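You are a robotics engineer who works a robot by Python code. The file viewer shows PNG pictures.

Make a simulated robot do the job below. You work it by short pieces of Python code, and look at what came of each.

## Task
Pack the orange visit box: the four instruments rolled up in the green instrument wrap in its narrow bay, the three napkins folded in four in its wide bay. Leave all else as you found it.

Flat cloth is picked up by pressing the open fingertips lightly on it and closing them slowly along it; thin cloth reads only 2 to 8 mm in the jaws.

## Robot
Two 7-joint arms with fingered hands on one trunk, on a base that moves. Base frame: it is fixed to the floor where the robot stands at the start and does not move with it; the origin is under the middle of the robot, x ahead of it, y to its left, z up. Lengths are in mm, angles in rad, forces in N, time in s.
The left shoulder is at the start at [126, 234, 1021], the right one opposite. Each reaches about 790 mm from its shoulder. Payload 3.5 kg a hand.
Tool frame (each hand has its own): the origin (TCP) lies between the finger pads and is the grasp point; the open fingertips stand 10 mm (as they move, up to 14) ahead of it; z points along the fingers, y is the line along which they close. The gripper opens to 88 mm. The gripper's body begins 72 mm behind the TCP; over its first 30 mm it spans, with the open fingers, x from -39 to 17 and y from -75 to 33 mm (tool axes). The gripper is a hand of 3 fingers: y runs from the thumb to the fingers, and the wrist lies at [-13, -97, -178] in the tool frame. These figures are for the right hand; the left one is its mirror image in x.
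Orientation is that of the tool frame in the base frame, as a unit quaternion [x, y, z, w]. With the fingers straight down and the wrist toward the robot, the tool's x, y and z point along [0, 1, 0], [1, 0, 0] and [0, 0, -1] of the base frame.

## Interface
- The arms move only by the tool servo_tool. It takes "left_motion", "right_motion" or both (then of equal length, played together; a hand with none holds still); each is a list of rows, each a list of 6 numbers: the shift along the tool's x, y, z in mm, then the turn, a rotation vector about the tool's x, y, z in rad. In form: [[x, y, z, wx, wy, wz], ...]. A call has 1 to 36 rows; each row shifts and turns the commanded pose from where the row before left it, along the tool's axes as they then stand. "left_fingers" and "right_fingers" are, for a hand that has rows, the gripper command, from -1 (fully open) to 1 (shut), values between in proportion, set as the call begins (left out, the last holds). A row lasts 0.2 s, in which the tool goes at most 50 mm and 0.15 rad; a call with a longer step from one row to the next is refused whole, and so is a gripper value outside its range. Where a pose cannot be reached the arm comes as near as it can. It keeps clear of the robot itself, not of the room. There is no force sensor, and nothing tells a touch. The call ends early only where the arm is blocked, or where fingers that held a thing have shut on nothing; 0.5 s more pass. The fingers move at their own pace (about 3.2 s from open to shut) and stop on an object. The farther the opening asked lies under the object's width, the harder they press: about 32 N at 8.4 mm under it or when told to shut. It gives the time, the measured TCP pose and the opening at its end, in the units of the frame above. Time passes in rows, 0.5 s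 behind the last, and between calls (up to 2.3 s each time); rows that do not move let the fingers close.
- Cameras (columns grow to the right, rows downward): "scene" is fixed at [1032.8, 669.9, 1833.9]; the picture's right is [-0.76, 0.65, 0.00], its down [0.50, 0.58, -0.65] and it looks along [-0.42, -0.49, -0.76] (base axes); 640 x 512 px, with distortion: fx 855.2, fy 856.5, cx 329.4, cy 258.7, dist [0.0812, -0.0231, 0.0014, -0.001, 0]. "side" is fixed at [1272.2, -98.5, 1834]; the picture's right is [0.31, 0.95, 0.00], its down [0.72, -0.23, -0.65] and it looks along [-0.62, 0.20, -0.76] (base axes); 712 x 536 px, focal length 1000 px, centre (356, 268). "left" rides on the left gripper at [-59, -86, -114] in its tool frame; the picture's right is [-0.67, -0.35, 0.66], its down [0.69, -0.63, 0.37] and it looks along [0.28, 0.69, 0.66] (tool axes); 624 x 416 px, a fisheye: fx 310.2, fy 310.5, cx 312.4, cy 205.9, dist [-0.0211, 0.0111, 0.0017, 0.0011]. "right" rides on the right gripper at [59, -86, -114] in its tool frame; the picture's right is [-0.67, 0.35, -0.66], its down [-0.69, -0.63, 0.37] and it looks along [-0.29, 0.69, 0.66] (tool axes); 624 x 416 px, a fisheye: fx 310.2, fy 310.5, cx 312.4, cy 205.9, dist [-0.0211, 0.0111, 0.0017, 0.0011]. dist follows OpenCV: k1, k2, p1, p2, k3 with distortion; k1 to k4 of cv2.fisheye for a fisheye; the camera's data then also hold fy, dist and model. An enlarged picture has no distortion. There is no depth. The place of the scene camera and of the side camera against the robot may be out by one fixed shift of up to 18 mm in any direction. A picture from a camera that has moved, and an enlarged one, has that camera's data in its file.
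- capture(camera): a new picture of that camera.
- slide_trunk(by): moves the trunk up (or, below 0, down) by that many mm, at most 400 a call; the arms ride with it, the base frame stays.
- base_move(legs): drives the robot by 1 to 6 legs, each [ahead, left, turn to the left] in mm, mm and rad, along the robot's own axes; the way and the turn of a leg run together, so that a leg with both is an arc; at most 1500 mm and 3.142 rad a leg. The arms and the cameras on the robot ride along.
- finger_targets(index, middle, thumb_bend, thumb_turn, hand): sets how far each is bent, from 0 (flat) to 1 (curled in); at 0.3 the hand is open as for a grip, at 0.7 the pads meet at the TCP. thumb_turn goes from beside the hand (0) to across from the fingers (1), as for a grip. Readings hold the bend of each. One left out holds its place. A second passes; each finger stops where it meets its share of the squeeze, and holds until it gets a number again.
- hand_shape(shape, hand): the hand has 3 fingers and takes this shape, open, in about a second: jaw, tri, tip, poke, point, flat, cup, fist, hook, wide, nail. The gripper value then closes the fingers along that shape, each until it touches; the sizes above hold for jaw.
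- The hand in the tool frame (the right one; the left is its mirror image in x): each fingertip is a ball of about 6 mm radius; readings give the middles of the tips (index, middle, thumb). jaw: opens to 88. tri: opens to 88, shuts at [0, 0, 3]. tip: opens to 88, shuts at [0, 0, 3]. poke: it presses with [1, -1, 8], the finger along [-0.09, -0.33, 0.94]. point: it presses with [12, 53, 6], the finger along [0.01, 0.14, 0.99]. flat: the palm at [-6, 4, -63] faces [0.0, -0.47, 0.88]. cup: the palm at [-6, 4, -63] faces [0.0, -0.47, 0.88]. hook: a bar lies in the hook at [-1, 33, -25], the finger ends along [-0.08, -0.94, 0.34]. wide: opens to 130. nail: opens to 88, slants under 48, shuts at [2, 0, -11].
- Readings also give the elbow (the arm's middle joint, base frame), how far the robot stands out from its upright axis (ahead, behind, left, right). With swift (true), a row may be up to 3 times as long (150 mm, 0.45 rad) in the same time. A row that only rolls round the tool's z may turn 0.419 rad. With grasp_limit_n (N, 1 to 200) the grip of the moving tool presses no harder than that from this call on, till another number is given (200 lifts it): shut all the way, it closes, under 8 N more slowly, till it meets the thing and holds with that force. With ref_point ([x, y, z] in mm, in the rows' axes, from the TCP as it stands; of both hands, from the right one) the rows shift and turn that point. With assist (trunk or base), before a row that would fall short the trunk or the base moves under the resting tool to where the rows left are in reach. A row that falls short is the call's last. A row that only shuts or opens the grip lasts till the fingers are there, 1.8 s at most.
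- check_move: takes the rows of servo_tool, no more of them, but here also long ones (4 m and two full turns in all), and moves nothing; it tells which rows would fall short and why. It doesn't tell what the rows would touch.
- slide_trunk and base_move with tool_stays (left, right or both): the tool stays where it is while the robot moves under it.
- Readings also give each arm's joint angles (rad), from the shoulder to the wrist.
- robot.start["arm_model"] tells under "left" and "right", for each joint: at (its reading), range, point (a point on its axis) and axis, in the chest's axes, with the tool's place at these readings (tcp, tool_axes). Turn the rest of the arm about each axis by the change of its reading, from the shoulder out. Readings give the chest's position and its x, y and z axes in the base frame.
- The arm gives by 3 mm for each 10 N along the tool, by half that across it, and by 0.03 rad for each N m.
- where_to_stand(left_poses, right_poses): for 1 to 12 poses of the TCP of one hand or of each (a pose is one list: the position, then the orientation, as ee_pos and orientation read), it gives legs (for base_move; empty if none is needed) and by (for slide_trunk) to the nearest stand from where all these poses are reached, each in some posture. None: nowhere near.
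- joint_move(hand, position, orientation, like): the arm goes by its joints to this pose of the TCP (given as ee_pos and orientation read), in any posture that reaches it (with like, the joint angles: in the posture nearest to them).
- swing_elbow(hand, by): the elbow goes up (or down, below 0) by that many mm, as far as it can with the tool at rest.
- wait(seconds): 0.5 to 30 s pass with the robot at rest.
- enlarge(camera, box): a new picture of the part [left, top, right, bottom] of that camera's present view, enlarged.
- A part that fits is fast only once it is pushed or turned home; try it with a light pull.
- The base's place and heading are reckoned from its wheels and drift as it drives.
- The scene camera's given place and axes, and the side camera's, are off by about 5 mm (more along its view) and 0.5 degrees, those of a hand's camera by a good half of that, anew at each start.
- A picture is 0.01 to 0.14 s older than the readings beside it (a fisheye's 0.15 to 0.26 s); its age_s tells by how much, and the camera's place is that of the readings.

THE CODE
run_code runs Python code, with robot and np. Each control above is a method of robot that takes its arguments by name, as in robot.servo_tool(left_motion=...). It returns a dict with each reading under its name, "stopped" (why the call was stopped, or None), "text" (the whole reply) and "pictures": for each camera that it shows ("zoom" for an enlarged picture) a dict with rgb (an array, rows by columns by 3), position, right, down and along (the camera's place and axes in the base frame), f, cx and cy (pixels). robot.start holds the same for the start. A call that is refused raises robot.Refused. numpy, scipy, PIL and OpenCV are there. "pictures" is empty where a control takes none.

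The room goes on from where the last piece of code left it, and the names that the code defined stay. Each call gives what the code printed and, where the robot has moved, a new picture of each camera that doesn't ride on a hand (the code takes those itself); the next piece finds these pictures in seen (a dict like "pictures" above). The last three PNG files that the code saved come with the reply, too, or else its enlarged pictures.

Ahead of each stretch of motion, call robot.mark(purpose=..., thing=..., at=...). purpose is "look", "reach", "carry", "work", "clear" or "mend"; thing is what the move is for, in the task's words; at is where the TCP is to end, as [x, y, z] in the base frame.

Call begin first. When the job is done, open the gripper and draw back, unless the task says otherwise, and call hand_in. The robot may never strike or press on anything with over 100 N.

Request:
begin()

```text
The code runs in /workdir/runs/start0.
time_s: 0.0
left_ee_pos: [463.1, 316.1, 1094.2]
left_orientation: [0.707, 0.707, -0.001, 0.001]
left_width: 87.7
left_shape: jaw
left_bend: [0.3, 0.3, 0.3, 0.97]
left_fingertips: [[-5.0, 49.0, 1.7], [9.6, 49.4, 3.3], [0.7, -49.0, 0.4]]
left_joint angles: [1.602, 1.751, -0.456, 2.033, 2.402, -2.063, 1.491]
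left_elbow: [207.0, 510.0, 1115.0]
right_ee_pos: [545.7, -106.0, 1112.8]
right_orientation: [0.707, 0.707, -0.001, -0.001]
right_width: 87.7
right_shape: jaw
right_bend: [0.3, 0.3, 0.3, 0.97]
right_fingertips: [[4.4, 49.5, 2.3], [-8.7, 50.0, 2.7], [-0.4, -49.9, 0.9]]
right_joint angles: [2.442, 1.119, -1.382, 1.73, -2.128, 1.888, -2.592]
right_elbow: [329.0, -369.0, 1210.0]
trunk travel left (down, up): [-109.0, 345.0]
robot x, y, heading: [0.0, -2.4, 0.005]
stands out: [610.0, 240.0, 580.0, 430.0]
chest position: [67.2, 0.8, 1019.7]
chest axes: [[0.9501, -0.0002, -0.3119], [0.0, 1.0, -0.0008], [0.3119, 0.0008, 0.9501]]
at 0 s; pictures: scene, side
```

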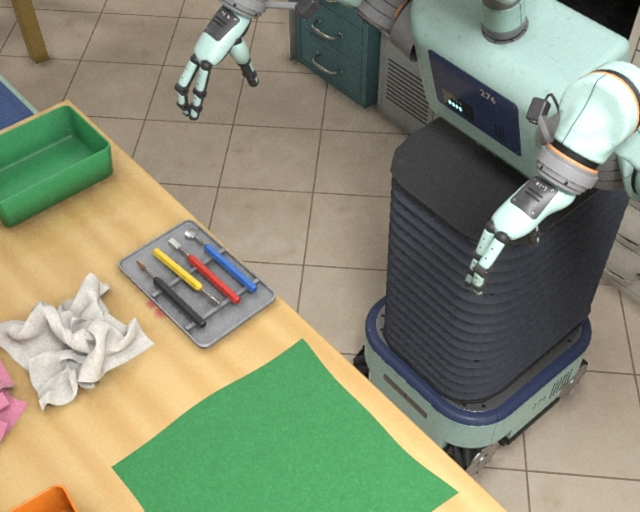

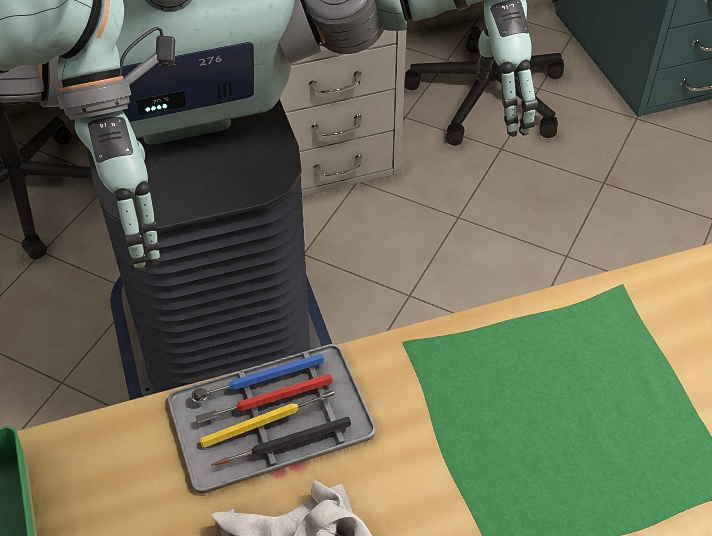

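```python
from PIL import Image
import cv2, json
print(robot.start.keys())
print(robot.start['text'] if 'text' in robot.start else '')
print(robot.start['arm_model'])
def save(p,name,scale=1):
    im=Image.fromarray(np.asarray(p['rgb']).astype(np.uint8))
    if scale!=1: im=im.resize((int(im.width*scale),int(im.height*scale)),Image.LANCZOS)
    im.save(name)
L=robot.capture(camera='left'); R=robot.capture(camera='right')
print(L.keys()); print(L['text'])
for k,v in L['pictures']['left'].items():
    if k!='rgb': print(k,v)
for k,v in robot.start['pictures']['scene'].items():
    if k!='rgb': print(k,v)
save(L['pictures']['left'],'l.png',2); save(R['pictures']['right'],'r.png',2)
```

```text
dict_keys(['stopped', 'text', 'time_s', 'left_ee_pos', 'left_orientation', 'left_width', 'left_shape', 'left_bend', 'left_fingertips', 'left_joint angles', 'left_elbow', 'right_ee_pos', 'right_orientation', 'right_width', 'right_shape', 'right_bend', 'right_fingertips', 'right_joint angles', 'right_elbow', 'trunk travel left (down, up)', 'robot x, y, heading', 'stands out', 'chest position', 'chest axes', 'pictures', 'arm_model'])
time_s: 0.0
left_ee_pos: [463.1, 316.1, 1094.2]
left_orientation: [0.707, 0.707, -0.001, 0.001]
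left_width: 87.7
left_shape: jaw
left_bend: [0.3, 0.3, 0.3, 0.97]
left_fingertips: [[-5.0, 49.0, 1.7], [9.6, 49.4, 3.3], [0.7, -49.0, 0.4]]
left_joint angles: [1.602, 1.751, -0.456, 2.033, 2.402, -2.063, 1.491]
left_elbow: [207.0, 510.0, 1115.0]
right_ee_pos: [545.7, -106.0, 1112.8]
right_orientation: [0.707, 0.707, -0.001, -0.001]
right_width: 87.7
right_shape: jaw
right_bend: [0.3, 0.3, 0.3, 0.97]
right_fingertips: [[4.4, 49.5, 2.3], [-8.7, 50.0, 2.7], [-0.4, -49.9, 0.9]]
right_joint angles: [2.442, 1.119, -1.382, 1.73, -2.128, 1.888, -2.592]
right_elbow: [329.0, -369.0, 1210.0]
trunk travel left (down, up): [-109.0, 345.0]
robot x, y, heading: [0.0, -2.4, 0.005]
stands out: [610.0, 240.0, 580.0, 430.0]
chest position: [67.2, 0.8, 1019.7]
chest axes: [[0.9501, -0.0002, -0.3119], [0.0, 1.0, -0.0008], [0.3119, 0.0008, 0.9501]]
{'left': {'at': [1.60186, 1.75109, -0.45553, 2.03331, 2.40122, -2.0628, 1.48999], 'range': [[-1.15192, 2.96706], [-0.40143, 2.56563], [-2.56563, 2.56563], [0.03491, 2.51327], [-2.86234, 2.86234], [-2.86234, 2.86234], [-3.00197, 3.00197]], 'point': [[35.6, 172.2, 0.4], [55.4, 233.5, 20.1], [66.0, 319.1, 47.0], [102.6, 509.5, 134.6], [139.2, 465.0, 211.3], [199.5, 327.2, 334.4], [244.8, 327.2, 303.2]], 'axis': [[0.0014, -0.9551, -0.2962], [-0.0348, -0.2961, 0.9545], [-0.1179, -0.9472, -0.2981], [0.9065, 0.0199, -0.4216], [-0.3101, 0.709, -0.6334], [-0.9019, -0.0699, -0.4263], [-0.8231, 0.0005, 0.5679]], 'slides': [False, False, False, False, False, False, False], 'tcp': [347.5, 314.4, 196.3], 'tool_axes': [[0.0003, 1.0, -0.0005], [0.9489, -0.0001, 0.3156], [0.3156, -0.0006, -0.9489]]}, 'right': {'at': [2.44241, 1.11858, -1.38195, 1.7291, -2.12808, 1.88827, -2.59234], 'range': [[-1.15192, 2.96706], [-0.40143, 2.56563], [-2.56563, 2.56563], [0.03491, 2.51327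], [-2.86234, 2.86234], [-2.86234, 2.86234], [-3.00197, 3.00197]], 'point': [[35.6, -173.8, 0.1], [48.3, -230.8, 33.7], [87.8, -279.9, 98.5], [189.0, -370.3, 262.3], [225.2, -298.3, 314.5], [272.4, -120.7, 377.7], [317.7, -120.6, 346.4]], 'axis': [[-0.001, -0.9556, 0.2948], [0.7679, -0.1896, -0.6119], [0.4369, -0.5435, 0.7167], [-0.8422, 0.0327, 0.5382], [0.2432, 0.9139, 0.3249], [0.1536, 0.7395, -0.6555], [0.8223, 0.0012, -0.569]], 'slides': [False, False, False, False, False, False, False], 'tcp': [420.3, -107.7, 239.3], 'tool_axes': [[-0.0006, 1.0, 0.0011], [0.9493, 0.0003, 0.3143], [0.3143, 0.0013, -0.9493]]}}
dict_keys(['stopped', 'text', 'taken', 'pictures'])
taken
position [ 378.3  256.6 1209.7]
right [-0.3501 -0.6706 -0.6541]
down [-0.6283  0.6859 -0.3671]
along [ 0.6948  0.2825 -0.6615]
f 310.2
cx 312.4
cy 205.9
fy 310.5
dist [-0.0211  0.0111  0.0017  0.0011]
model fisheye
age_s 0.181
position [1032.8  669.9 1833.9]
right [-0.7605  0.6494  0.    ]
down [ 0.4961  0.5809 -0.6454]
along [-0.4191 -0.4908 -0.7639]
f 855.2
cx 329.4
cy 258.7
fy 856.5
dist [ 0.0812 -0.0231  0.0014 -0.001   0.    ]
model radial
age_s 0.047
at 0 s; pictures: l.png, r.png
```

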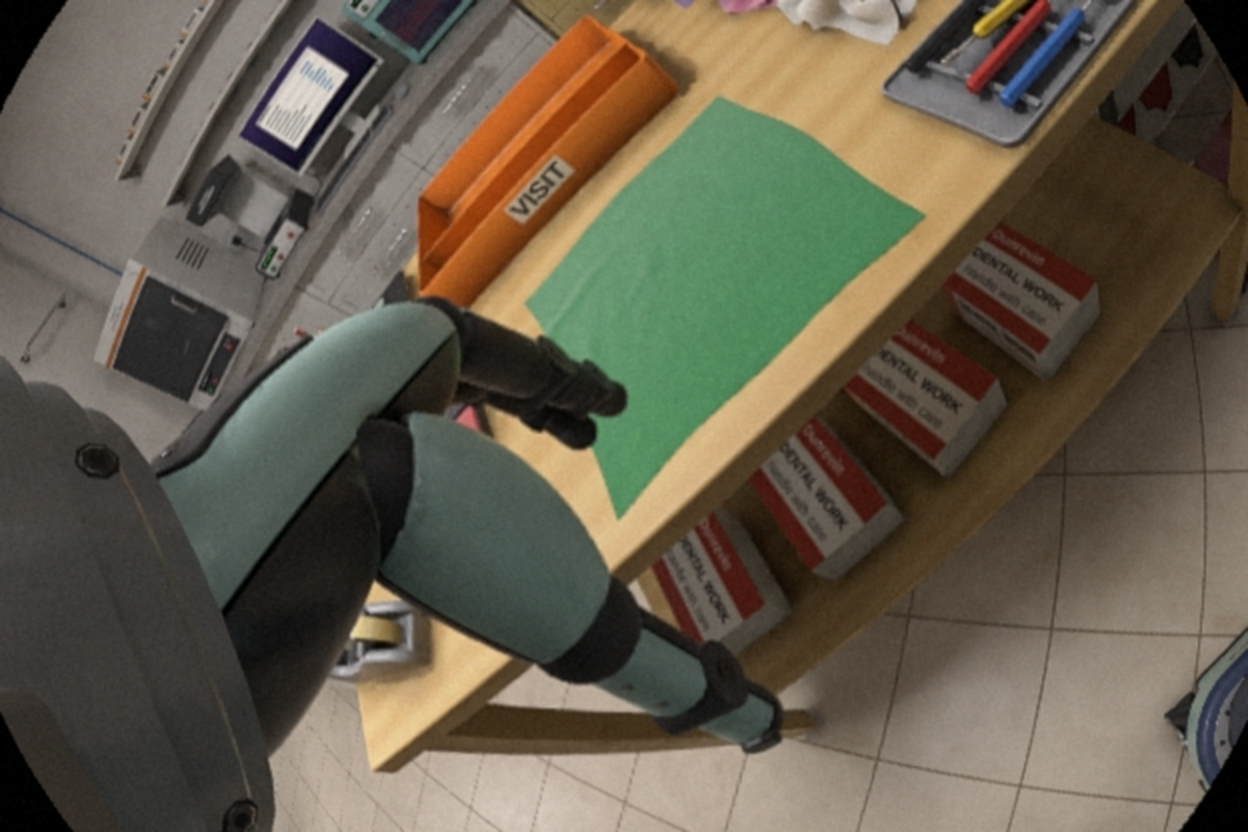

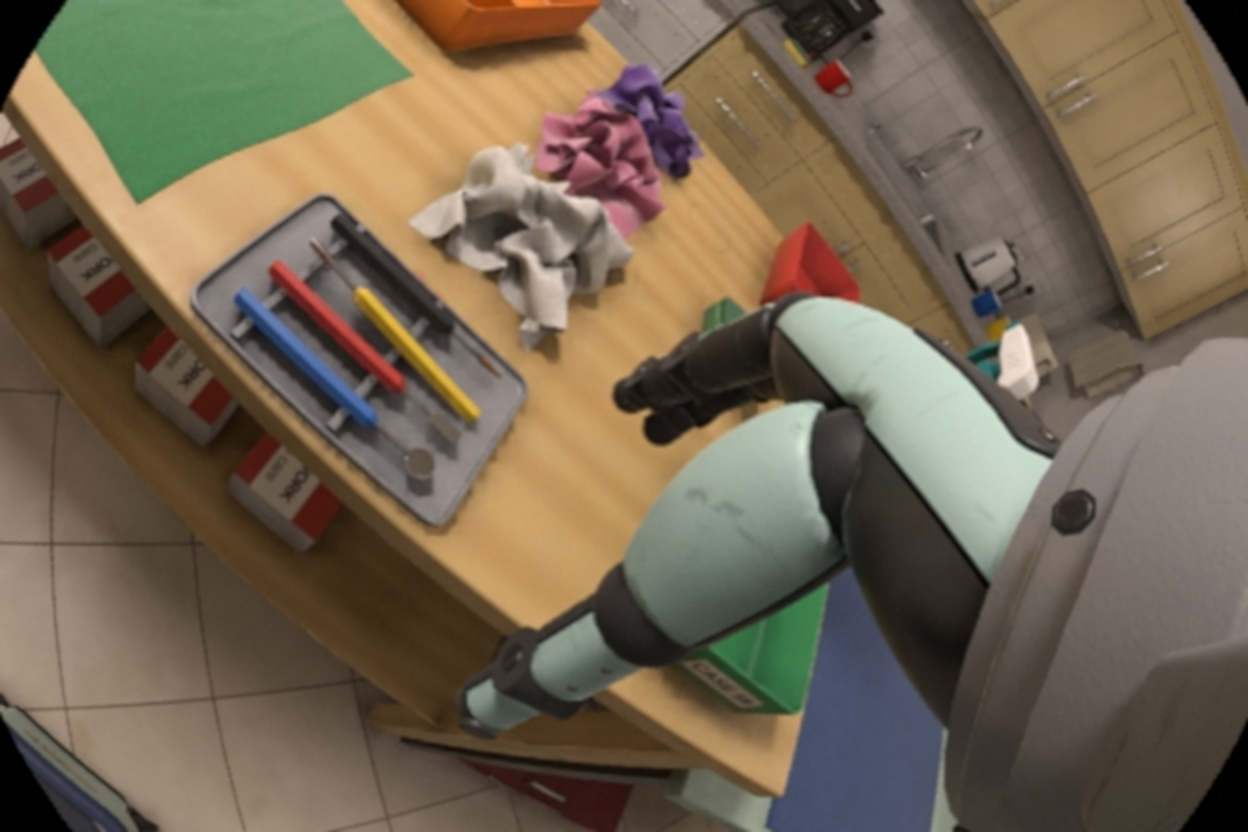

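```python
from scipy.spatial.transform import Rotation as Rot
from scipy.optimize import least_squares
def camR(p): return np.array([p['right'],p['down'],p['along']],float).T
def Kmat(p): return np.array([[p['f'],0,p['cx']],[0,p.get('fy',p['f']),p['cy']],[0,0,1.]])
def ray(p,uv):
    uv=np.array(uv,float).reshape(-1,1,2); K=Kmat(p); m=p.get('model',None)
    if m=='fisheye':
        xd=(uv[:,0,0]-K[0,2])/K[0,0]; yd=(uv[:,0,1]-K[1,2])/K[1,1]; rd=np.hypot(xd,yd)+1e-12
        k=np.array(p['dist']); th=rd.copy()
        for _ in range(20): th=rd/(1+k[0]*th**2+k[1]*th**4+k[2]*th**6+k[3]*th**8)
        d=np.stack([np.sin(th)*xd/rd,np.sin(th)*yd/rd,np.cos(th)],1)
    else:
        if p.get('dist',None) is not None and np.any(np.array(p['dist'])!=0):
            n=cv2.undistortPoints(uv,K,np.array(p['dist'],float))[:,0]
        else: n=np.stack([(uv[:,0,0]-K[0,2])/K[0,0],(uv[:,0,1]-K[1,2])/K[1,1]],1)
        d=np.c_[n,np.ones(len(n))]
    d=d@camR(p).T
    return d/np.linalg.norm(d,axis=1,keepdims=True)
def proj(p,X):
    X=np.array(X,float).reshape(-1,3); c=(X-np.array(p['position']))@camR(p); K=Kmat(p); m=p.get('model',None)
    if m=='fisheye':
        r=np.hypot(c[:,0],c[:,1])+1e-12; th=np.arctan2(r,c[:,2]); k=p['dist']
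        rd=th*(1+k[0]*th**2+k[1]*th**4+k[2]*th**6+k[3]*th**8)
        x=rd*c[:,0]/r; y=rd*c[:,1]/r
        bad=th>1.35; x[bad]=-99; y[bad]=-99
    else:
        x=c[:,0]/c[:,2]; y=c[:,1]/c[:,2]; bad=(c[:,2]<=0)|(np.hypot(x,y)>1)
        if p.get('dist',None) is not None and len(p['dist'])==5:
            k1,k2,p1,p2,k3=p['dist']; r2=x*x+y*y; f=1+k1*r2+k2*r2**2+k3*r2**3
            x,y=x*f+2*p1*x*y+p2*(r2+2*x*x), y*f+p1*(r2+2*y*y)+2*p2*x*y
        x[bad]=-99;y[bad]=-99
    return np.stack([K[0,0]*x+K[0,2],K[1,1]*y+K[1,2]],1)
def onz(p,uv,z):
    d=ray(p,uv); o=np.array(p['position'],float); t=(z-o[2])/d[:,2]
    return o+d*t[:,None]
def tri(obs):
    A=np.zeros((3,3));b=np.zeros(3);L=[]
    for p,uv in obs:
        d=ray(p,uv)[0];o=np.array(p['position'],float);M=np.eye(3)-np.outer(d,d);A+=M;b+=M@o;L.append((M,o))
    X=np.linalg.solve(A,b)
    return X,[round(float(np.linalg.norm(M@(X-o))),1) for M,o in L]
def ortho(p,z,xr,yr,s=1.0,grid=50):
    # top view: up = +x, left = +y
    xs=np.arange(xr[1],xr[0],-1/s); ys=np.arange(yr[1],yr[0],-1/s)
    Y,X=np.meshgrid(ys,xs); uv=proj(p,np.stack([X.ravel(),Y.ravel(),np.full(X.size,z)],1)).astype(np.float32)
    im=cv2.remap(np.ascontiguousarray(np.asarray(p['rgb']).astype(np.uint8)),uv[:,0].reshape(X.shape),uv[:,1].reshape(X.shape),cv2.INTER_CUBIC)
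    if grid:
        ov=im.copy()
        for x in range(int(np.ceil(xr[0]/grid)*grid),int(xr[1]),grid):
            r=int(round((xr[1]-x)*s)); cv2.line(ov,(0,r),(im.shape[1],r),(0,0,255),1)
        for y in range(int(np.ceil(yr[0]/grid)*grid),int(yr[1]),grid):
            c=int(round((yr[1]-y)*s)); cv2.line(ov,(c,0),(c,im.shape[0]),(0,0,255),1)
        im=cv2.addWeighted(ov,0.3,im,0.7,0)
        for x in range(int(np.ceil(xr[0]/grid)*grid),int(xr[1]),grid):
            r=int(round((xr[1]-x)*s)); cv2.putText(im,str(x),(2,r-2),cv2.FONT_HERSHEY_SIMPLEX,0.4,(0,255,255),1)
        for y in range(int(np.ceil(yr[0]/grid)*grid),int(yr[1]),grid):
            c=int(round((yr[1]-y)*s)); cv2.putText(im,str(y),(c+2,12),cv2.FONT_HERSHEY_SIMPLEX,0.4,(0,255,255),1)
    return im
def sv(im,name): Image.fromarray(im).save(name)
P0=dict(scene=robot.start['pictures']['scene'],side=robot.start['pictures']['side'],left=L['pictures']['left'],right=R['pictures']['right'])
for k,v in P0['side'].items():
    if k!='rgb': print(k,v)
# wrap corners
print(tri([(P0['scene'],(303,339)),(P0['side'],(402,342)),(P0['left'],(924/2,215/2)),(P0['right'],(138/2,203/2))]))
print(tri([(P0['scene'],(458,492)),(P0['side'],(624,284)),(P0['left'],(619/2,520/2))]))
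print(tri([(P0['scene'],(112,467)),(P0['left'],(720/2,96/2)),(P0['right'],(413/2,75/2))]))
print(tri([(P0['left'],(720/2,96/2)),(P0['right'],(413/2,75/2))]))
print(tri([(P0['left'],(924/2,215/2)),(P0['right'],(138/2,203/2))]))
print(tri([(P0['scene'],(303,339)),(P0['side'],(402,342))]))
```

```text
position [1272.2  -98.5 1834. ]
right [0.3065 0.9519 0.    ]
down [ 0.7197 -0.2318 -0.6544]
along [-0.6229  0.2006 -0.7561]
f 1000.2
cx 356.0
cy 268.0
age_s 0.027
(array([630.82202113, 153.69877801, 903.66678444]), [7.3, 10.2, 11.3, 5.1])
(array([634.32933066, 438.32668862, 903.90156318]), [4.7, 10.0, 7.4])
(array([918.05417397, 144.7746208 , 899.39290241]), [4.6, 8.4, 7.7])
(array([892.73733497, 141.95411124, 914.9956526 ]), [0.9, 0.9])
(array([619.44657402, 146.65216423, 915.74734933]), [0.2, 0.2])
(array([641.7800798 , 160.83396854, 916.89497832]), [2.5, 2.5])
at 0 s; pictures: none, as the robot has not moved
```

```python
sv(ortho(P0['left'],915,(550,1250),(-300,800),1.1),'a.png')
sv(ortho(P0['right'],915,(550,1250),(-600,500),1.1),'b.png')
sv(ortho(P0['scene'],915,(550,1250),(-450,650),1.1),'c.png')
```

```text
at 0 s; pictures: a.png, b.png, c.png
```

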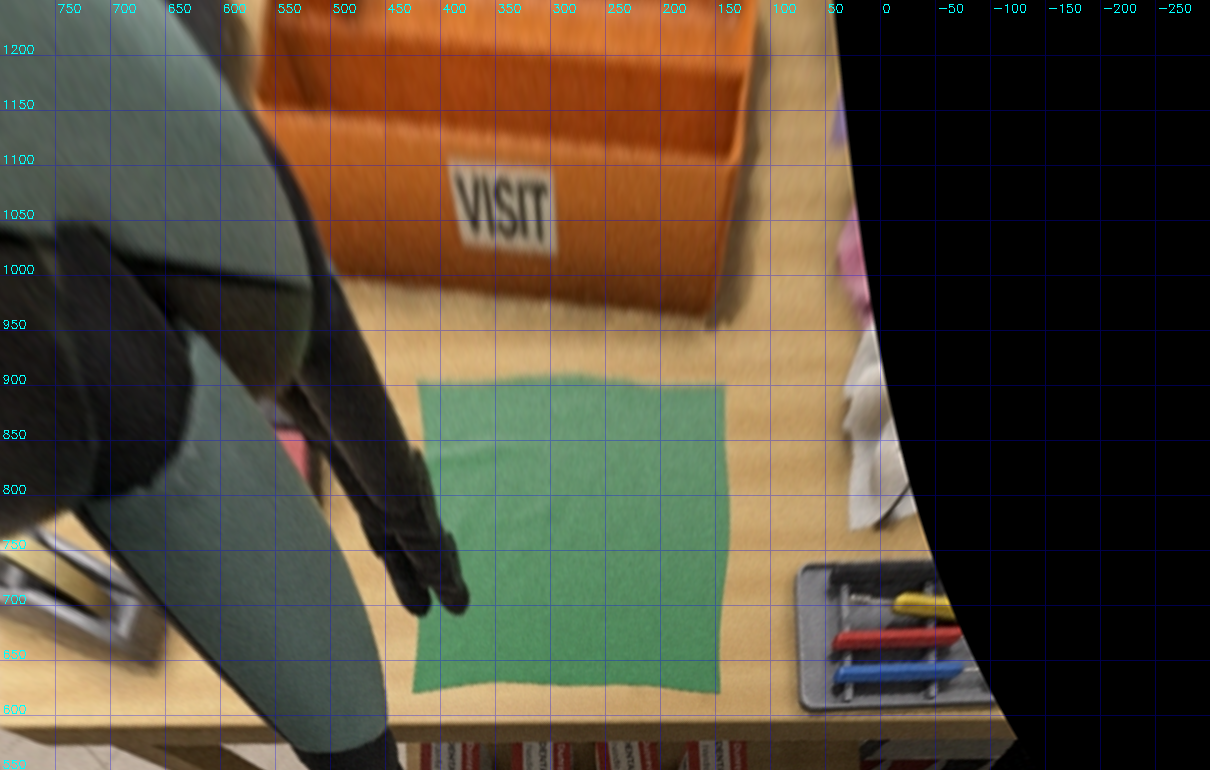

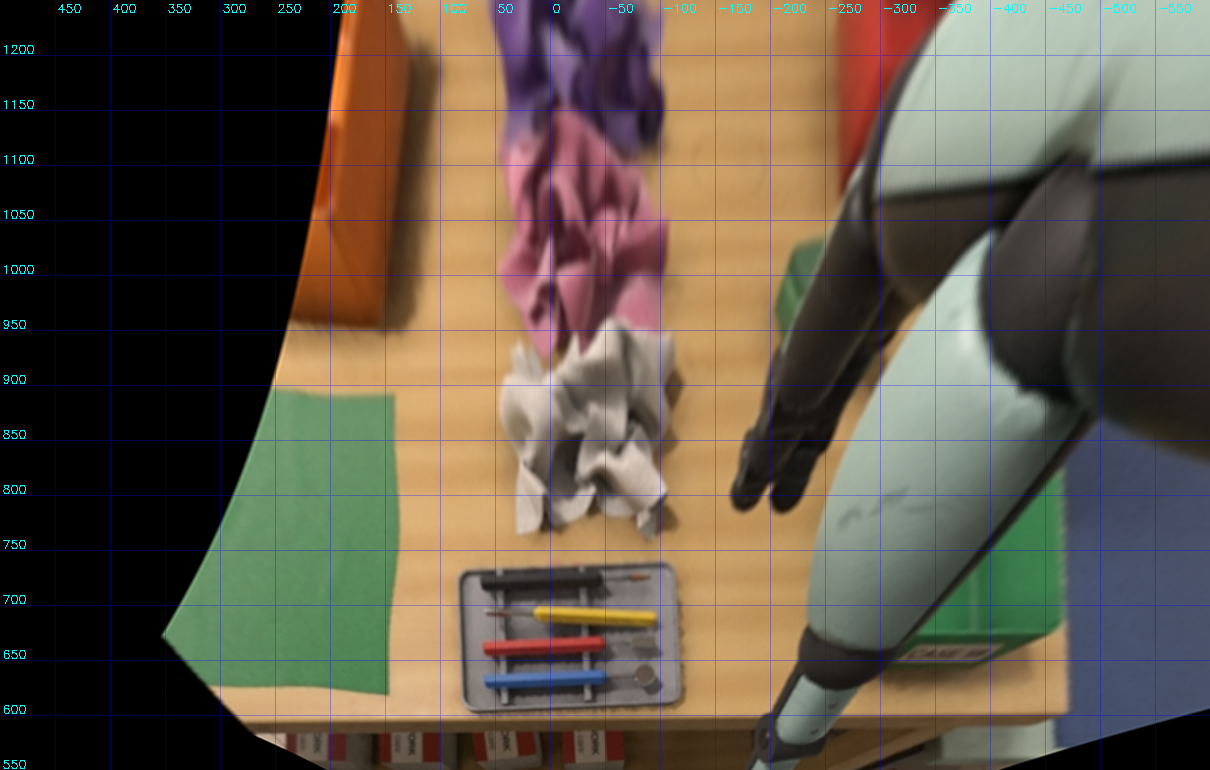

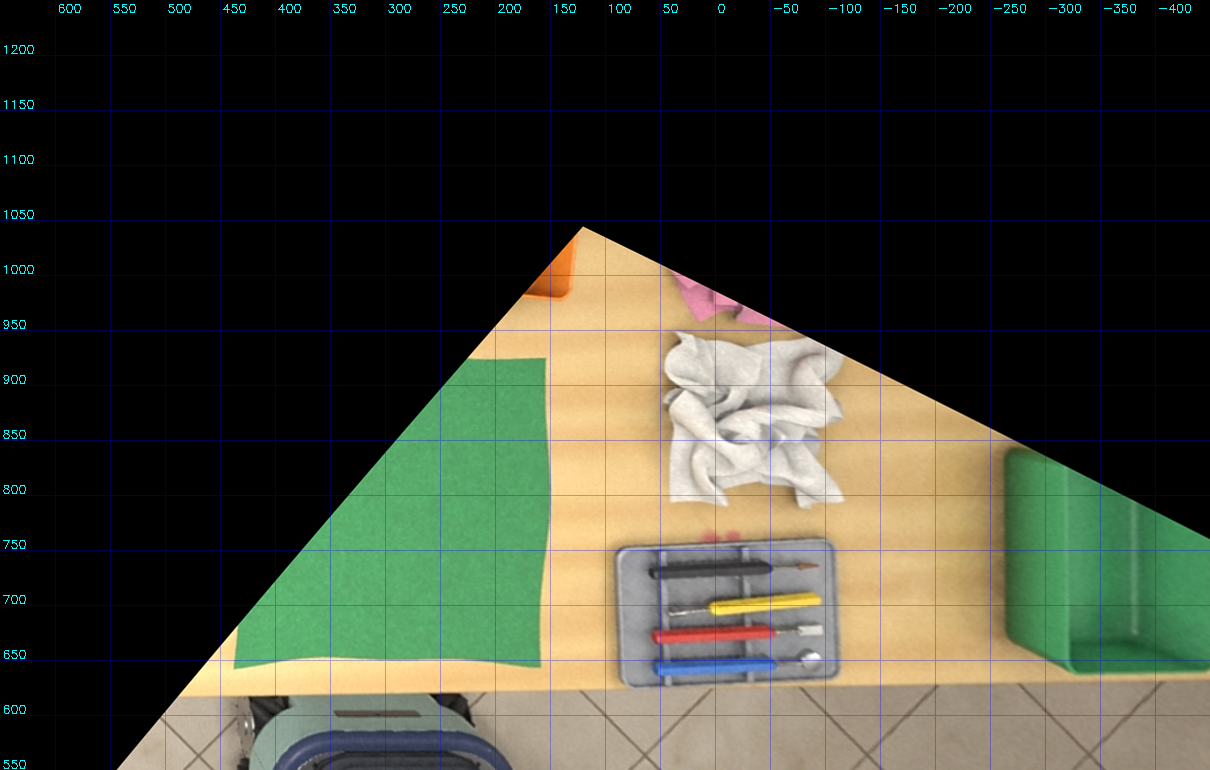

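```python
def zoom(cam,box,name=None):
    r=robot.enlarge(camera=cam,box=[int(b) for b in box]); p=r['pictures']['zoom']
    if name: save(p,name)
    return p
z1=zoom('side',[150,330,390,510],'a.png')
z2=zoom('right',[190,20,370,180],'b.png')
z3=zoom('left',[180,0,370,170],'c.png')
for z in (z1,z2,z3): print({k:(v if k!='rgb' else v.shape) for k,v in z.items()})
```

```text
{'position': array([1272.2,  -98.5, 1834. ]), 'right': array([0.3065, 0.9519, 0.    ]), 'down': array([ 0.7197, -0.2318, -0.6544]), 'along': array([-0.6229,  0.2006, -0.7561]), 'f': 2967.2, 'cx': 611.1, 'cy': -182.9, 'age_s': 0.027, 'rgb': (536, 712, 3)}
{'position': array([ 460.6,  -47.5, 1227.2]), 'right': array([ 0.349 , -0.6702,  0.655 ]), 'down': array([-0.6311, -0.6848, -0.3645]), 'along': array([ 0.6928, -0.2862, -0.6619]), 'f': 889.6, 'cx': 431.5, 'cy': 676.7, 'age_s': 0.225, 'rgb': (624, 624, 3)}
{'position': array([ 378.3,  256.6, 1209.7]), 'right': array([-0.3501, -0.6706, -0.6541]), 'down': array([-0.6283,  0.6859, -0.3671]), 'along': array([ 0.6948,  0.2825, -0.6615]), 'f': 804.1, 'cx': 443.5, 'cy': 703.4, 'age_s': 0.181, 'rgb': (624, 624, 3)}
at 0 s; pictures: a.png, b.png, c.png
```

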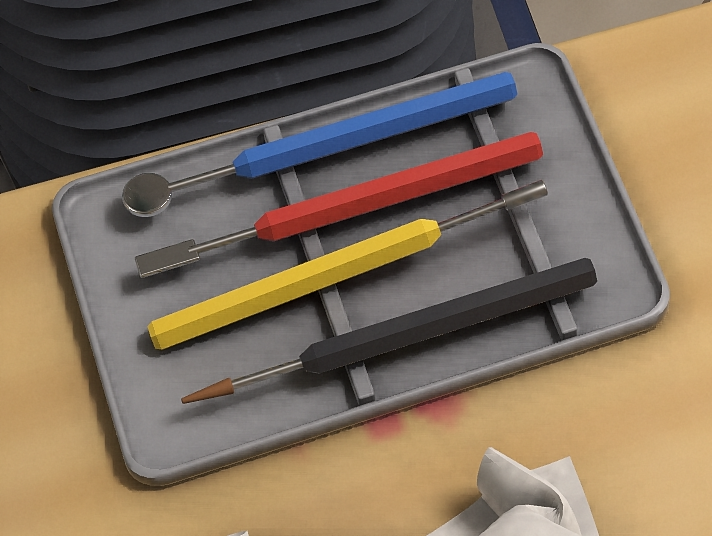

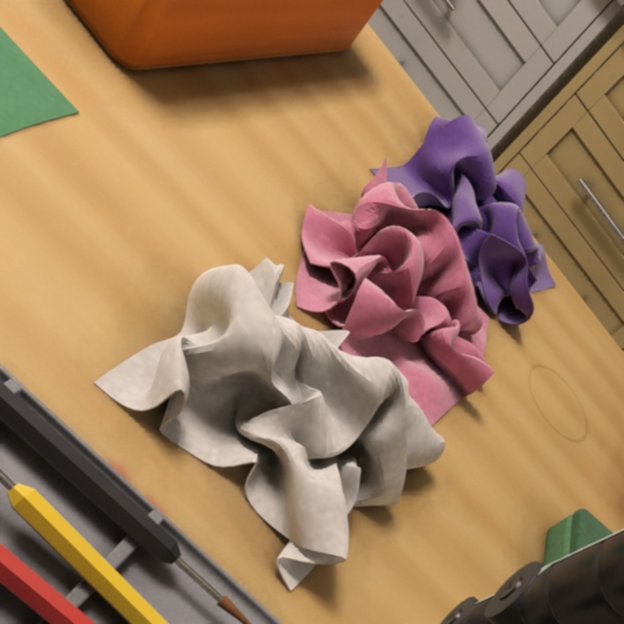

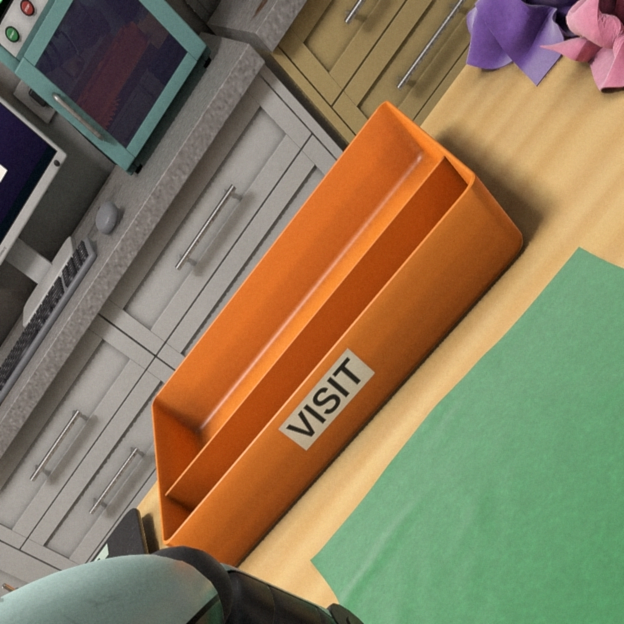

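```python
SZ=dict(scene=(640,512),side=(712,536),left=(624,416),right=(624,416))
def zoomat(cam,X,h,P=None):
    p=P if P is not None else robot.capture(camera=cam)['pictures'][cam]
    u,v=proj(p,X)[0]; W,H=SZ[cam]
    if not(0<=u<W and 0<=v<H): return None
    l=int(np.clip(u-h,0,W-2*h)); t=int(np.clip(v-h,0,H-2*h))
    z=zoom(cam,[l,t,l+2*h,t+2*h]); z['cam']=cam
    return z
def crop(z,X,n=100,s=2):
    u,v=proj(z,X)[0]; u0=int(round(u))-n; v0=int(round(v))-n
    im=np.asarray(z['rgb']).astype(np.uint8)
    M=np.array([[s,0,-u0*s+(s-1)/2],[0,s,-v0*s+(s-1)/2]],float)
    o=cv2.warpAffine(im,M,(2*n*s,2*n*s),flags=cv2.INTER_CUBIC)
    return o,(u0,v0)
feats={'wNR':(620,147,915),'wNL':(620,424,915),'wFR':(895,142,915),'wFL':(903,421,915),'white':(770,30,915),'brush':(718,-88,930)}
ZS={}
for f,X in feats.items():
    for cam in ('scene','side','left','right'):
        Xc=np.array(X,float)+(np.array([22,14,0]) if cam in('scene','side') else 0)
        z=zoomat(cam,Xc,50,P0[cam])
        if z is not None: ZS[f,cam]=(z,)+crop(z,Xc,100,1)
keys=list(ZS); print(keys)
def sheet(ims,labels,ncol):
    h,w=ims[0].shape[:2]; nr=(len(ims)+ncol-1)//ncol
    S=np.zeros((nr*h,ncol*w,3),np.uint8)
    for i,(im,l) in enumerate(zip(ims,labels)):
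        im=im.copy(); cv2.putText(im,str(l),(2,12),cv2.FONT_HERSHEY_SIMPLEX,0.4,(255,255,0),1)
        S[i//ncol*h:(i//ncol+1)*h,i%ncol*w:(i%ncol+1)*w]=im
    return S
sv(sheet([ZS[k][1] for k in keys],keys,5),'a.png')
```

```text
[('wNR', 'scene'), ('wNR', 'side'), ('wNR', 'left'), ('wNR', 'right'), ('wNL', 'scene'), ('wNL', 'side'), ('wNL', 'left'), ('wFR', 'scene'), ('wFR', 'left'), ('wFR', 'right'), ('wFL', 'left'), ('white', 'scene'), ('white', 'side'), ('white', 'left'), ('white', 'right'), ('brush', 'scene'), ('brush', 'side'), ('brush', 'right')]
at 0 s; pictures: a.png
```

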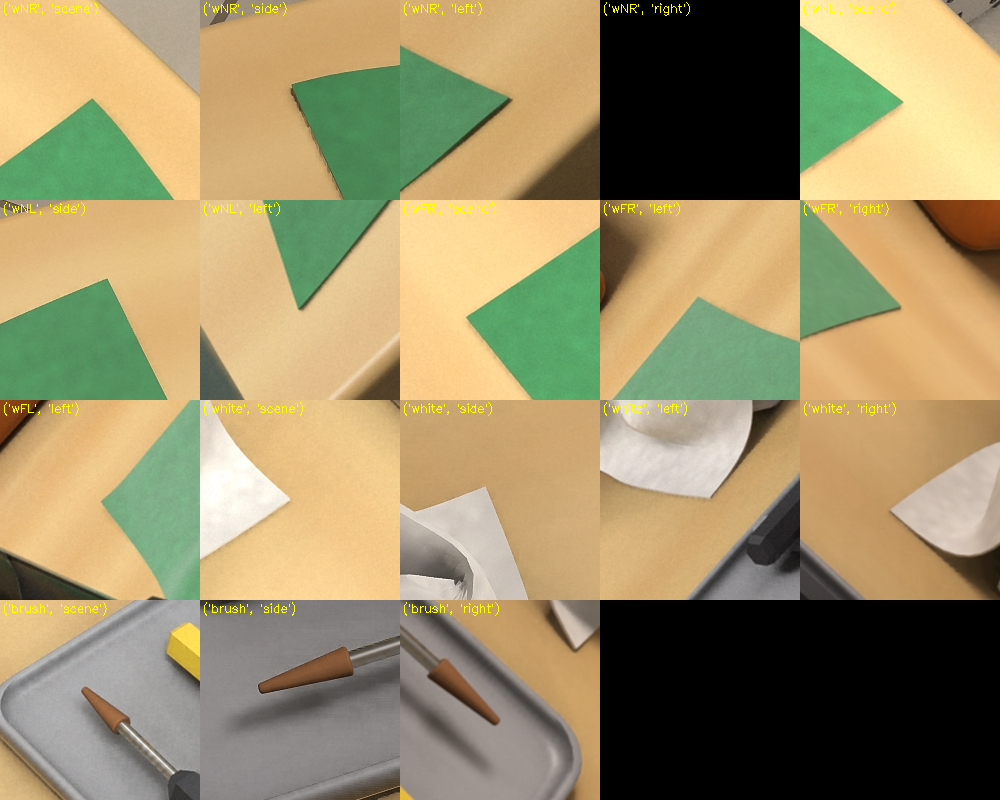

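```python
def proj(p,X):
    X=np.array(X,float).reshape(-1,3); c=(X-np.array(p['position']))@camR(p); K=Kmat(p); m=p.get('model',None)
    if m=='fisheye':
        r=np.hypot(c[:,0],c[:,1])+1e-12; th=np.arctan2(r,c[:,2]); k=p['dist']
        rd=th*(1+k[0]*th**2+k[1]*th**4+k[2]*th**6+k[3]*th**8)
        x=rd*c[:,0]/r; y=rd*c[:,1]/r
        bad=th>1.35
    else:
        x=c[:,0]/c[:,2]; y=c[:,1]/c[:,2]; bad=(c[:,2]<=0)
        if p.get('dist',None) is not None and len(p['dist'])==5:
            bad|=np.hypot(x,y)>1
            k1,k2,p1,p2,k3=p['dist']; r2=x*x+y*y; f=1+k1*r2+k2*r2**2+k3*r2**3
            x,y=x*f+2*p1*x*y+p2*(r2+2*x*x), y*f+p1*(r2+2*y*y)+2*p2*x*y
    x=np.where(bad,-99,x);y=np.where(bad,-99,y)
    return np.stack([K[0,0]*x+K[0,2],K[1,1]*y+K[1,2]],1)
pts={('wNR','scene'):(92.5,99),('wNR','side'):(92,85),('wNR','left'):(111.5,99.5),('wNL','scene'):(102.5,101.5),('wNL','side'):(107.5,79),('wNL','left'):(100,109),
('wFR','scene'):(67,117),('wFR','left'):(98,97),('wFR','right'):(100.5,107.5),('wFL','left'):(101,101.5),('white','scene'):(90,99.5),('white','side'):(86,87),('white','left'):(110.5,98),('white','right'):(90,110.5),
('brush','scene'):(84,89.5),('brush','side'):(60,88),('brush','right'):(97.5,122)}
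OBS=[(k[0],k[1],ZS[k][0],np.array(v)+ZS[k][2]) for k,v in pts.items()]
S0=robot.start
def pose(r,h): return np.array(r[h+'_ee_pos'],float),Rot.from_quat(r[h+'_orientation']).as_matrix()
def tips(r,h):
    p,Rm=pose(r,h); return p+np.array(r[h+'_fingertips'])@Rm.T
ims=[];lab=[];Z2={}
z=ZS['wNR','right'][0]; Z2['wNR','right']=(z,)+crop(z,feats['wNR'],100,1)
for h in('left','right'):
    T=tips(S0,h)
    for i in (0,1,2):
      for cam in('scene','side',h):
        Xc=T[i]+(np.array([22,14,0]) if cam in('scene','side') else 0)
        z=zoomat(cam,Xc,50,P0[cam])
        if z is not None: Z2[h+str(i),cam]=(z,)+crop(z,Xc,100,1)
k2=list(Z2); sv(sheet([Z2[k][1] for k in k2],k2,5),'a.png')
```

```text
at 0 s; pictures: a.png
```

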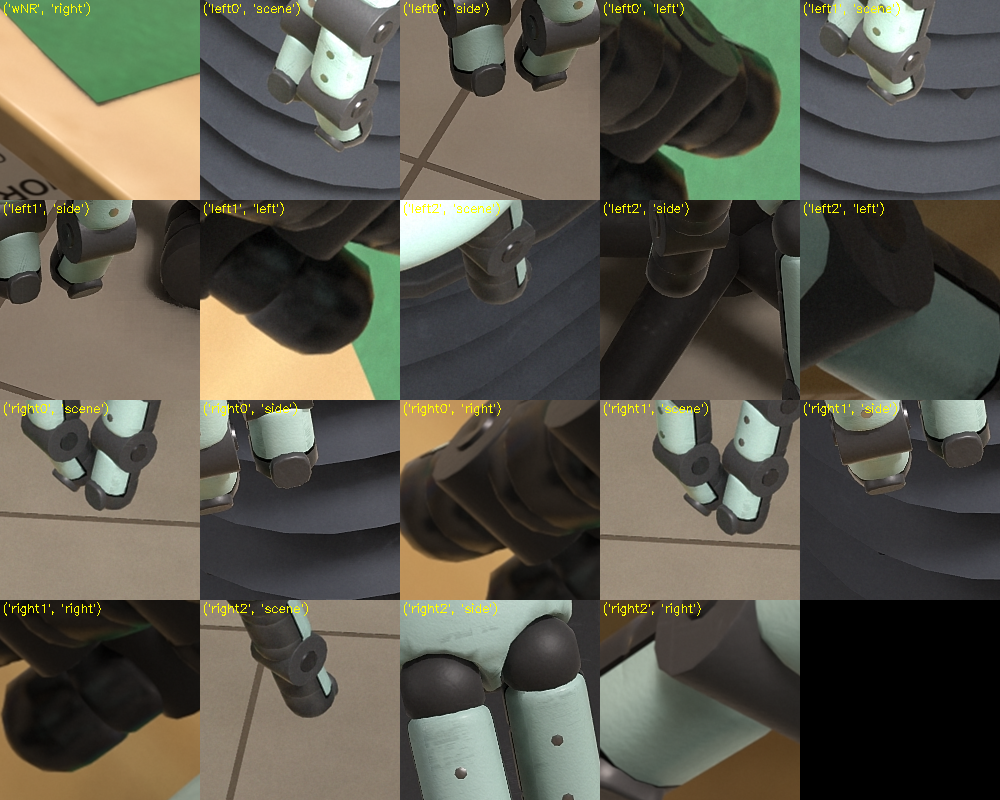

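```python
OBS.append(('wNR','right',Z2['wNR','right'][0],np.array((100,104.5))+Z2['wNR','right'][2]))
KNOWN={}
for h in('left','right'):
    for i in range(3): KNOWN[h+str(i)+'_0']=tips(S0,h)[i]
tp={('left0','scene'):(94,76),('left0','side'):(78,66),('left1','scene'):(92,76),('left1','side'):(84,68),('left2','scene'):(97,77),('left2','side'):(78,69),
('right0','scene'):(112,84),('right0','side'):(86,58),('right1','scene'):(97,88),('right1','side'):(83,64),('right2','scene'):(108,92)}
for k,v in tp.items(): OBS.append((k[0]+'_0',k[1],Z2[k][0],np.array(v)+Z2[k][2]))
CAL={c:np.zeros(6) for c in('scene','side','left','right')}
def corr(p,cam,cal=None):
    c=(CAL if cal is None else cal)[cam]; q=dict(p); Rc=camR(p)
    q['position']=np.array(p['position'],float)+Rc@c[:3]
    R2=Rc@Rot.from_rotvec(c[3:]).as_matrix(); q['right'],q['down'],q['along']=R2.T
    return q
ONTABLE=set(['wNR','wNL','wFR','wFL','white'])
def bundle(verbose=True,zprior=None):
    names=sorted(set(o[0] for o in OBS if o[0] not in KNOWN))
    X0=[]
    for n in names:
        ob=[(corr(o[2],o[1]),o[3]) for o in OBS if o[0]==n]
        X0.append(tri(ob)[0] if len(ob)>1 else onz(ob[0][0],ob[0][1],915)[0])
    cams=list(CAL)
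    def unpack(x):
        cal={c:x[6*i:6*i+6]*np.array([1,1,1,.001,.001,.001]) for i,c in enumerate(cams)}
        return cal,x[24:27],x[27],dict(zip(names,x[28:].reshape(-1,3)))
    def f(x,det=False):
        cal,sh,zt,X=unpack(x); r=[];D=[]
        for n,cam,p,uv in OBS:
            q=corr(p,cam,cal); P=KNOWN[n] if n in KNOWN else X[n]
            d=ray(q,uv)[0]; v=P-q['position']; e=v-d*(d@v)
            r+=list(e/(1.5 if n in KNOWN else 0.6)); D.append((n,cam,round(np.linalg.norm(e),1)))
        for c in cams:
            if c in('scene','side'):
                r+=list((camR(P0[c])@cal[c][:3]-sh)/np.array([5,5,5]))+list(cal[c][3:]/0.007)
            else: r+=list(cal[c][:3]/2.0)+list(cal[c][3:]/0.004)
        r+=list(sh/12)
        for n in names:
            if n in ONTABLE: r.append((X[n][2]-zt)/0.7)
        if zprior: r.append((zt-zprior[0])/zprior[1])
        return D if det else np.array(r)
    x0=np.r_[np.concatenate([CAL[c]/np.array([1,1,1,.001,.001,.001]) for c in cams]),0,0,0,915,np.ravel(X0)]
    s=least_squares(f,x0); cal,sh,zt,X=unpack(s.x); CAL.update(cal)
    sd=np.sqrt(np.diag(np.linalg.inv(s.jac.T@s.jac)))
    if verbose:
        print('res',[d for d in f(s.x,True) if d[2]>0.9]); print('shift',sh.round(1),'zt',round(zt,1),'+-',sd[27].round(1))
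        for c in cams: print(c,cal[c][:3].round(1),(cal[c][3:]*1000).round(1))
        for i,n in enumerate(names): print(n,X[n].round(1),sd[28+3*i:31+3*i].round(1))
    return X,zt
XF,ZT=bundle()
```

```text
res [('left2_0', 'scene', np.float64(1.1)), ('left2_0', 'side', np.float64(1.2)), ('right0_0', 'scene', np.float64(2.1)), ('right1_0', 'scene', np.float64(1.9)), ('right2_0', 'scene', np.float64(1.6))]
shift [-10.2  -6.3  -1.7] zt 910.7 +- 1.4
scene [ 4.8 -7.8  9.3] [ 6.3  2.8 -0.8]
side [-10.6  -4.8   6.4] [ 0.3 -5.5  0.8]
left [-1.3  0.1  3.1] [-1.9 -1.9 -1.8]
right [ 2.4  0.7 -1.4] [3.8 4.2 1.1]
brush [721.  -93.8 925.8] [1.1 1.  1.5]
wFL [909.9 426.4 910.7] [2.9 1.6 1.5]
wFR [906.6 143.6 910.5] [1.3 1.1 1.5]
wNL [622.5 429.3 911.1] [1.1 1.  1.4]
wNR [623.1 147.7 910.9] [1.  0.8 1.3]
white [774.2  29.5 910.4] [1.  0.9 1.4]
at 0 s; pictures: none, as the robot has not moved
```

```python
def cap(cam):
    p=corr(robot.capture(camera=cam)['pictures'][cam],cam); p['cam']=cam; return p
def czoom(cam,box):
    z=zoom(cam,box); q=corr(z,cam); q['raw']=z; q['cam']=cam; return q
def zreg(cam,pts,m=6,P=None):
    p=P if P is not None else cap(cam)
    uv=proj(p,pts); W,H=SZ[cam]
    l,t=np.maximum(uv.min(0)-m,0); r,b=np.minimum(uv.max(0)+m,[W,H])
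    if r-l<8 or b-t<8: return None
    return czoom(cam,[l,t,r,b])
def gridon(im,xr,yr,s,grid):
    ov=im.copy()
    X=range(int(np.ceil(xr[0]/grid)*grid),int(xr[1]),grid); Y=range(int(np.ceil(yr[0]/grid)*grid),int(yr[1]),grid)
    for x in X: r=int(round((xr[1]-x)*s)); cv2.line(ov,(0,r),(im.shape[1],r),(0,0,255),1)
    for y in Y: c=int(round((yr[1]-y)*s)); cv2.line(ov,(c,0),(c,im.shape[0]),(0,0,255),1)
    im=cv2.addWeighted(ov,0.22,im,0.78,0)
    for x in X: r=int(round((xr[1]-x)*s)); cv2.putText(im,str(x),(2,r-2),cv2.FONT_HERSHEY_SIMPLEX,0.4,(0,0,160),1)
    for y in Y: c=int(round((yr[1]-y)*s)); cv2.putText(im,str(y),(c+2,12),cv2.FONT_HERSHEY_SIMPLEX,0.4,(0,0,160),1)
    return im
def top(cam,z,xr,yr,s=2.0,grid=20,n=(1,1)):
    p=cap(cam); out=ortho(p,z,xr,yr,s,0)
    xe=np.linspace(xr[0],xr[1],n[0]+1); ye=np.linspace(yr[0],yr[1],n[1]+1)
    xs=np.arange(xr[1],xr[0],-1/s); ys=np.arange(yr[1],yr[0],-1/s); Y,X=np.meshgrid(ys,xs)
    for i in range(n[0]):
        for j in range(n[1]):
            gx,gy=np.meshgrid(np.linspace(xe[i],xe[i+1],5),np.linspace(ye[j],ye[j+1],5))
            pts=np.c_[gx.ravel(),gy.ravel(),np.full(25,z)]; uv=proj(p,pts); pts=pts[(uv[:,0]>-500)&(uv[:,1]>-500)]
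            if len(pts)==0: continue
            try: q=zreg(cam,pts,4,p)
            except Exception as e: print(e); q=None
            if q is None: continue
            o=ortho(q,z,xr,yr,s,0); m=(X>=xe[i]-1)&(X<=xe[i+1]+1)&(Y>=ye[j]-1)&(Y<=ye[j+1]+1)&(cv2.erode((o.sum(2)>0).astype(np.uint8),np.ones((7,7)))>0)
            out[m]=o[m]
    return gridon(out,xr,yr,s,grid) if grid else out
a=top('side',927,(600,760),(-130,100),3,20); b=top('scene',927,(600,760),(-130,100),3,20); c=top('right',927,(600,760),(-130,100),3,20)
sv(np.vstack([np.hstack([a,b]),np.hstack([c,top('left',927,(600,760),(-130,100),3,20)])]),'a.png')
zb=corr(z3,'left')
print(onz(zb,[(524,243)],910))
for H in (970,975,980,985): print(H,onz(zb,[(473,176),(387,101),(153,403),(165,543),(446,153),(166,495)],H).round(0).tolist())
sv(top('scene',910,(760,1050),(-130,200),3,20),'b.png')
```

```text
[[970.63178584 157.92913325 910.        ]]
970 [[969.0, 157.0, 970.0], [1216.0, 132.0, 970.0], [1257.0, 484.0, 970.0], [1002.0, 510.0, 970.0], [1032.0, 151.0, 970.0], [1067.0, 497.0, 970.0]]
975 [[956.0, 159.0, 975.0], [1199.0, 135.0, 975.0], [1238.0, 479.0, 975.0], [989.0, 505.0, 975.0], [1018.0, 153.0, 975.0], [1052.0, 492.0, 975.0]]
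980 [[944.0, 162.0, 980.0], [1181.0, 137.0, 980.0], [1220.0, 475.0, 980.0], [976.0, 500.0, 980.0], [1005.0, 156.0, 980.0], [1038.0, 487.0, 980.0]]
985 [[932.0, 164.0, 985.0], [1164.0, 140.0, 985.0], [1202.0, 470.0, 985.0], [963.0, 494.0, 985.0], [991.0, 158.0, 985.0], [1024.0, 482.0, 985.0]]
at 0 s; pictures: a.png, b.png
```

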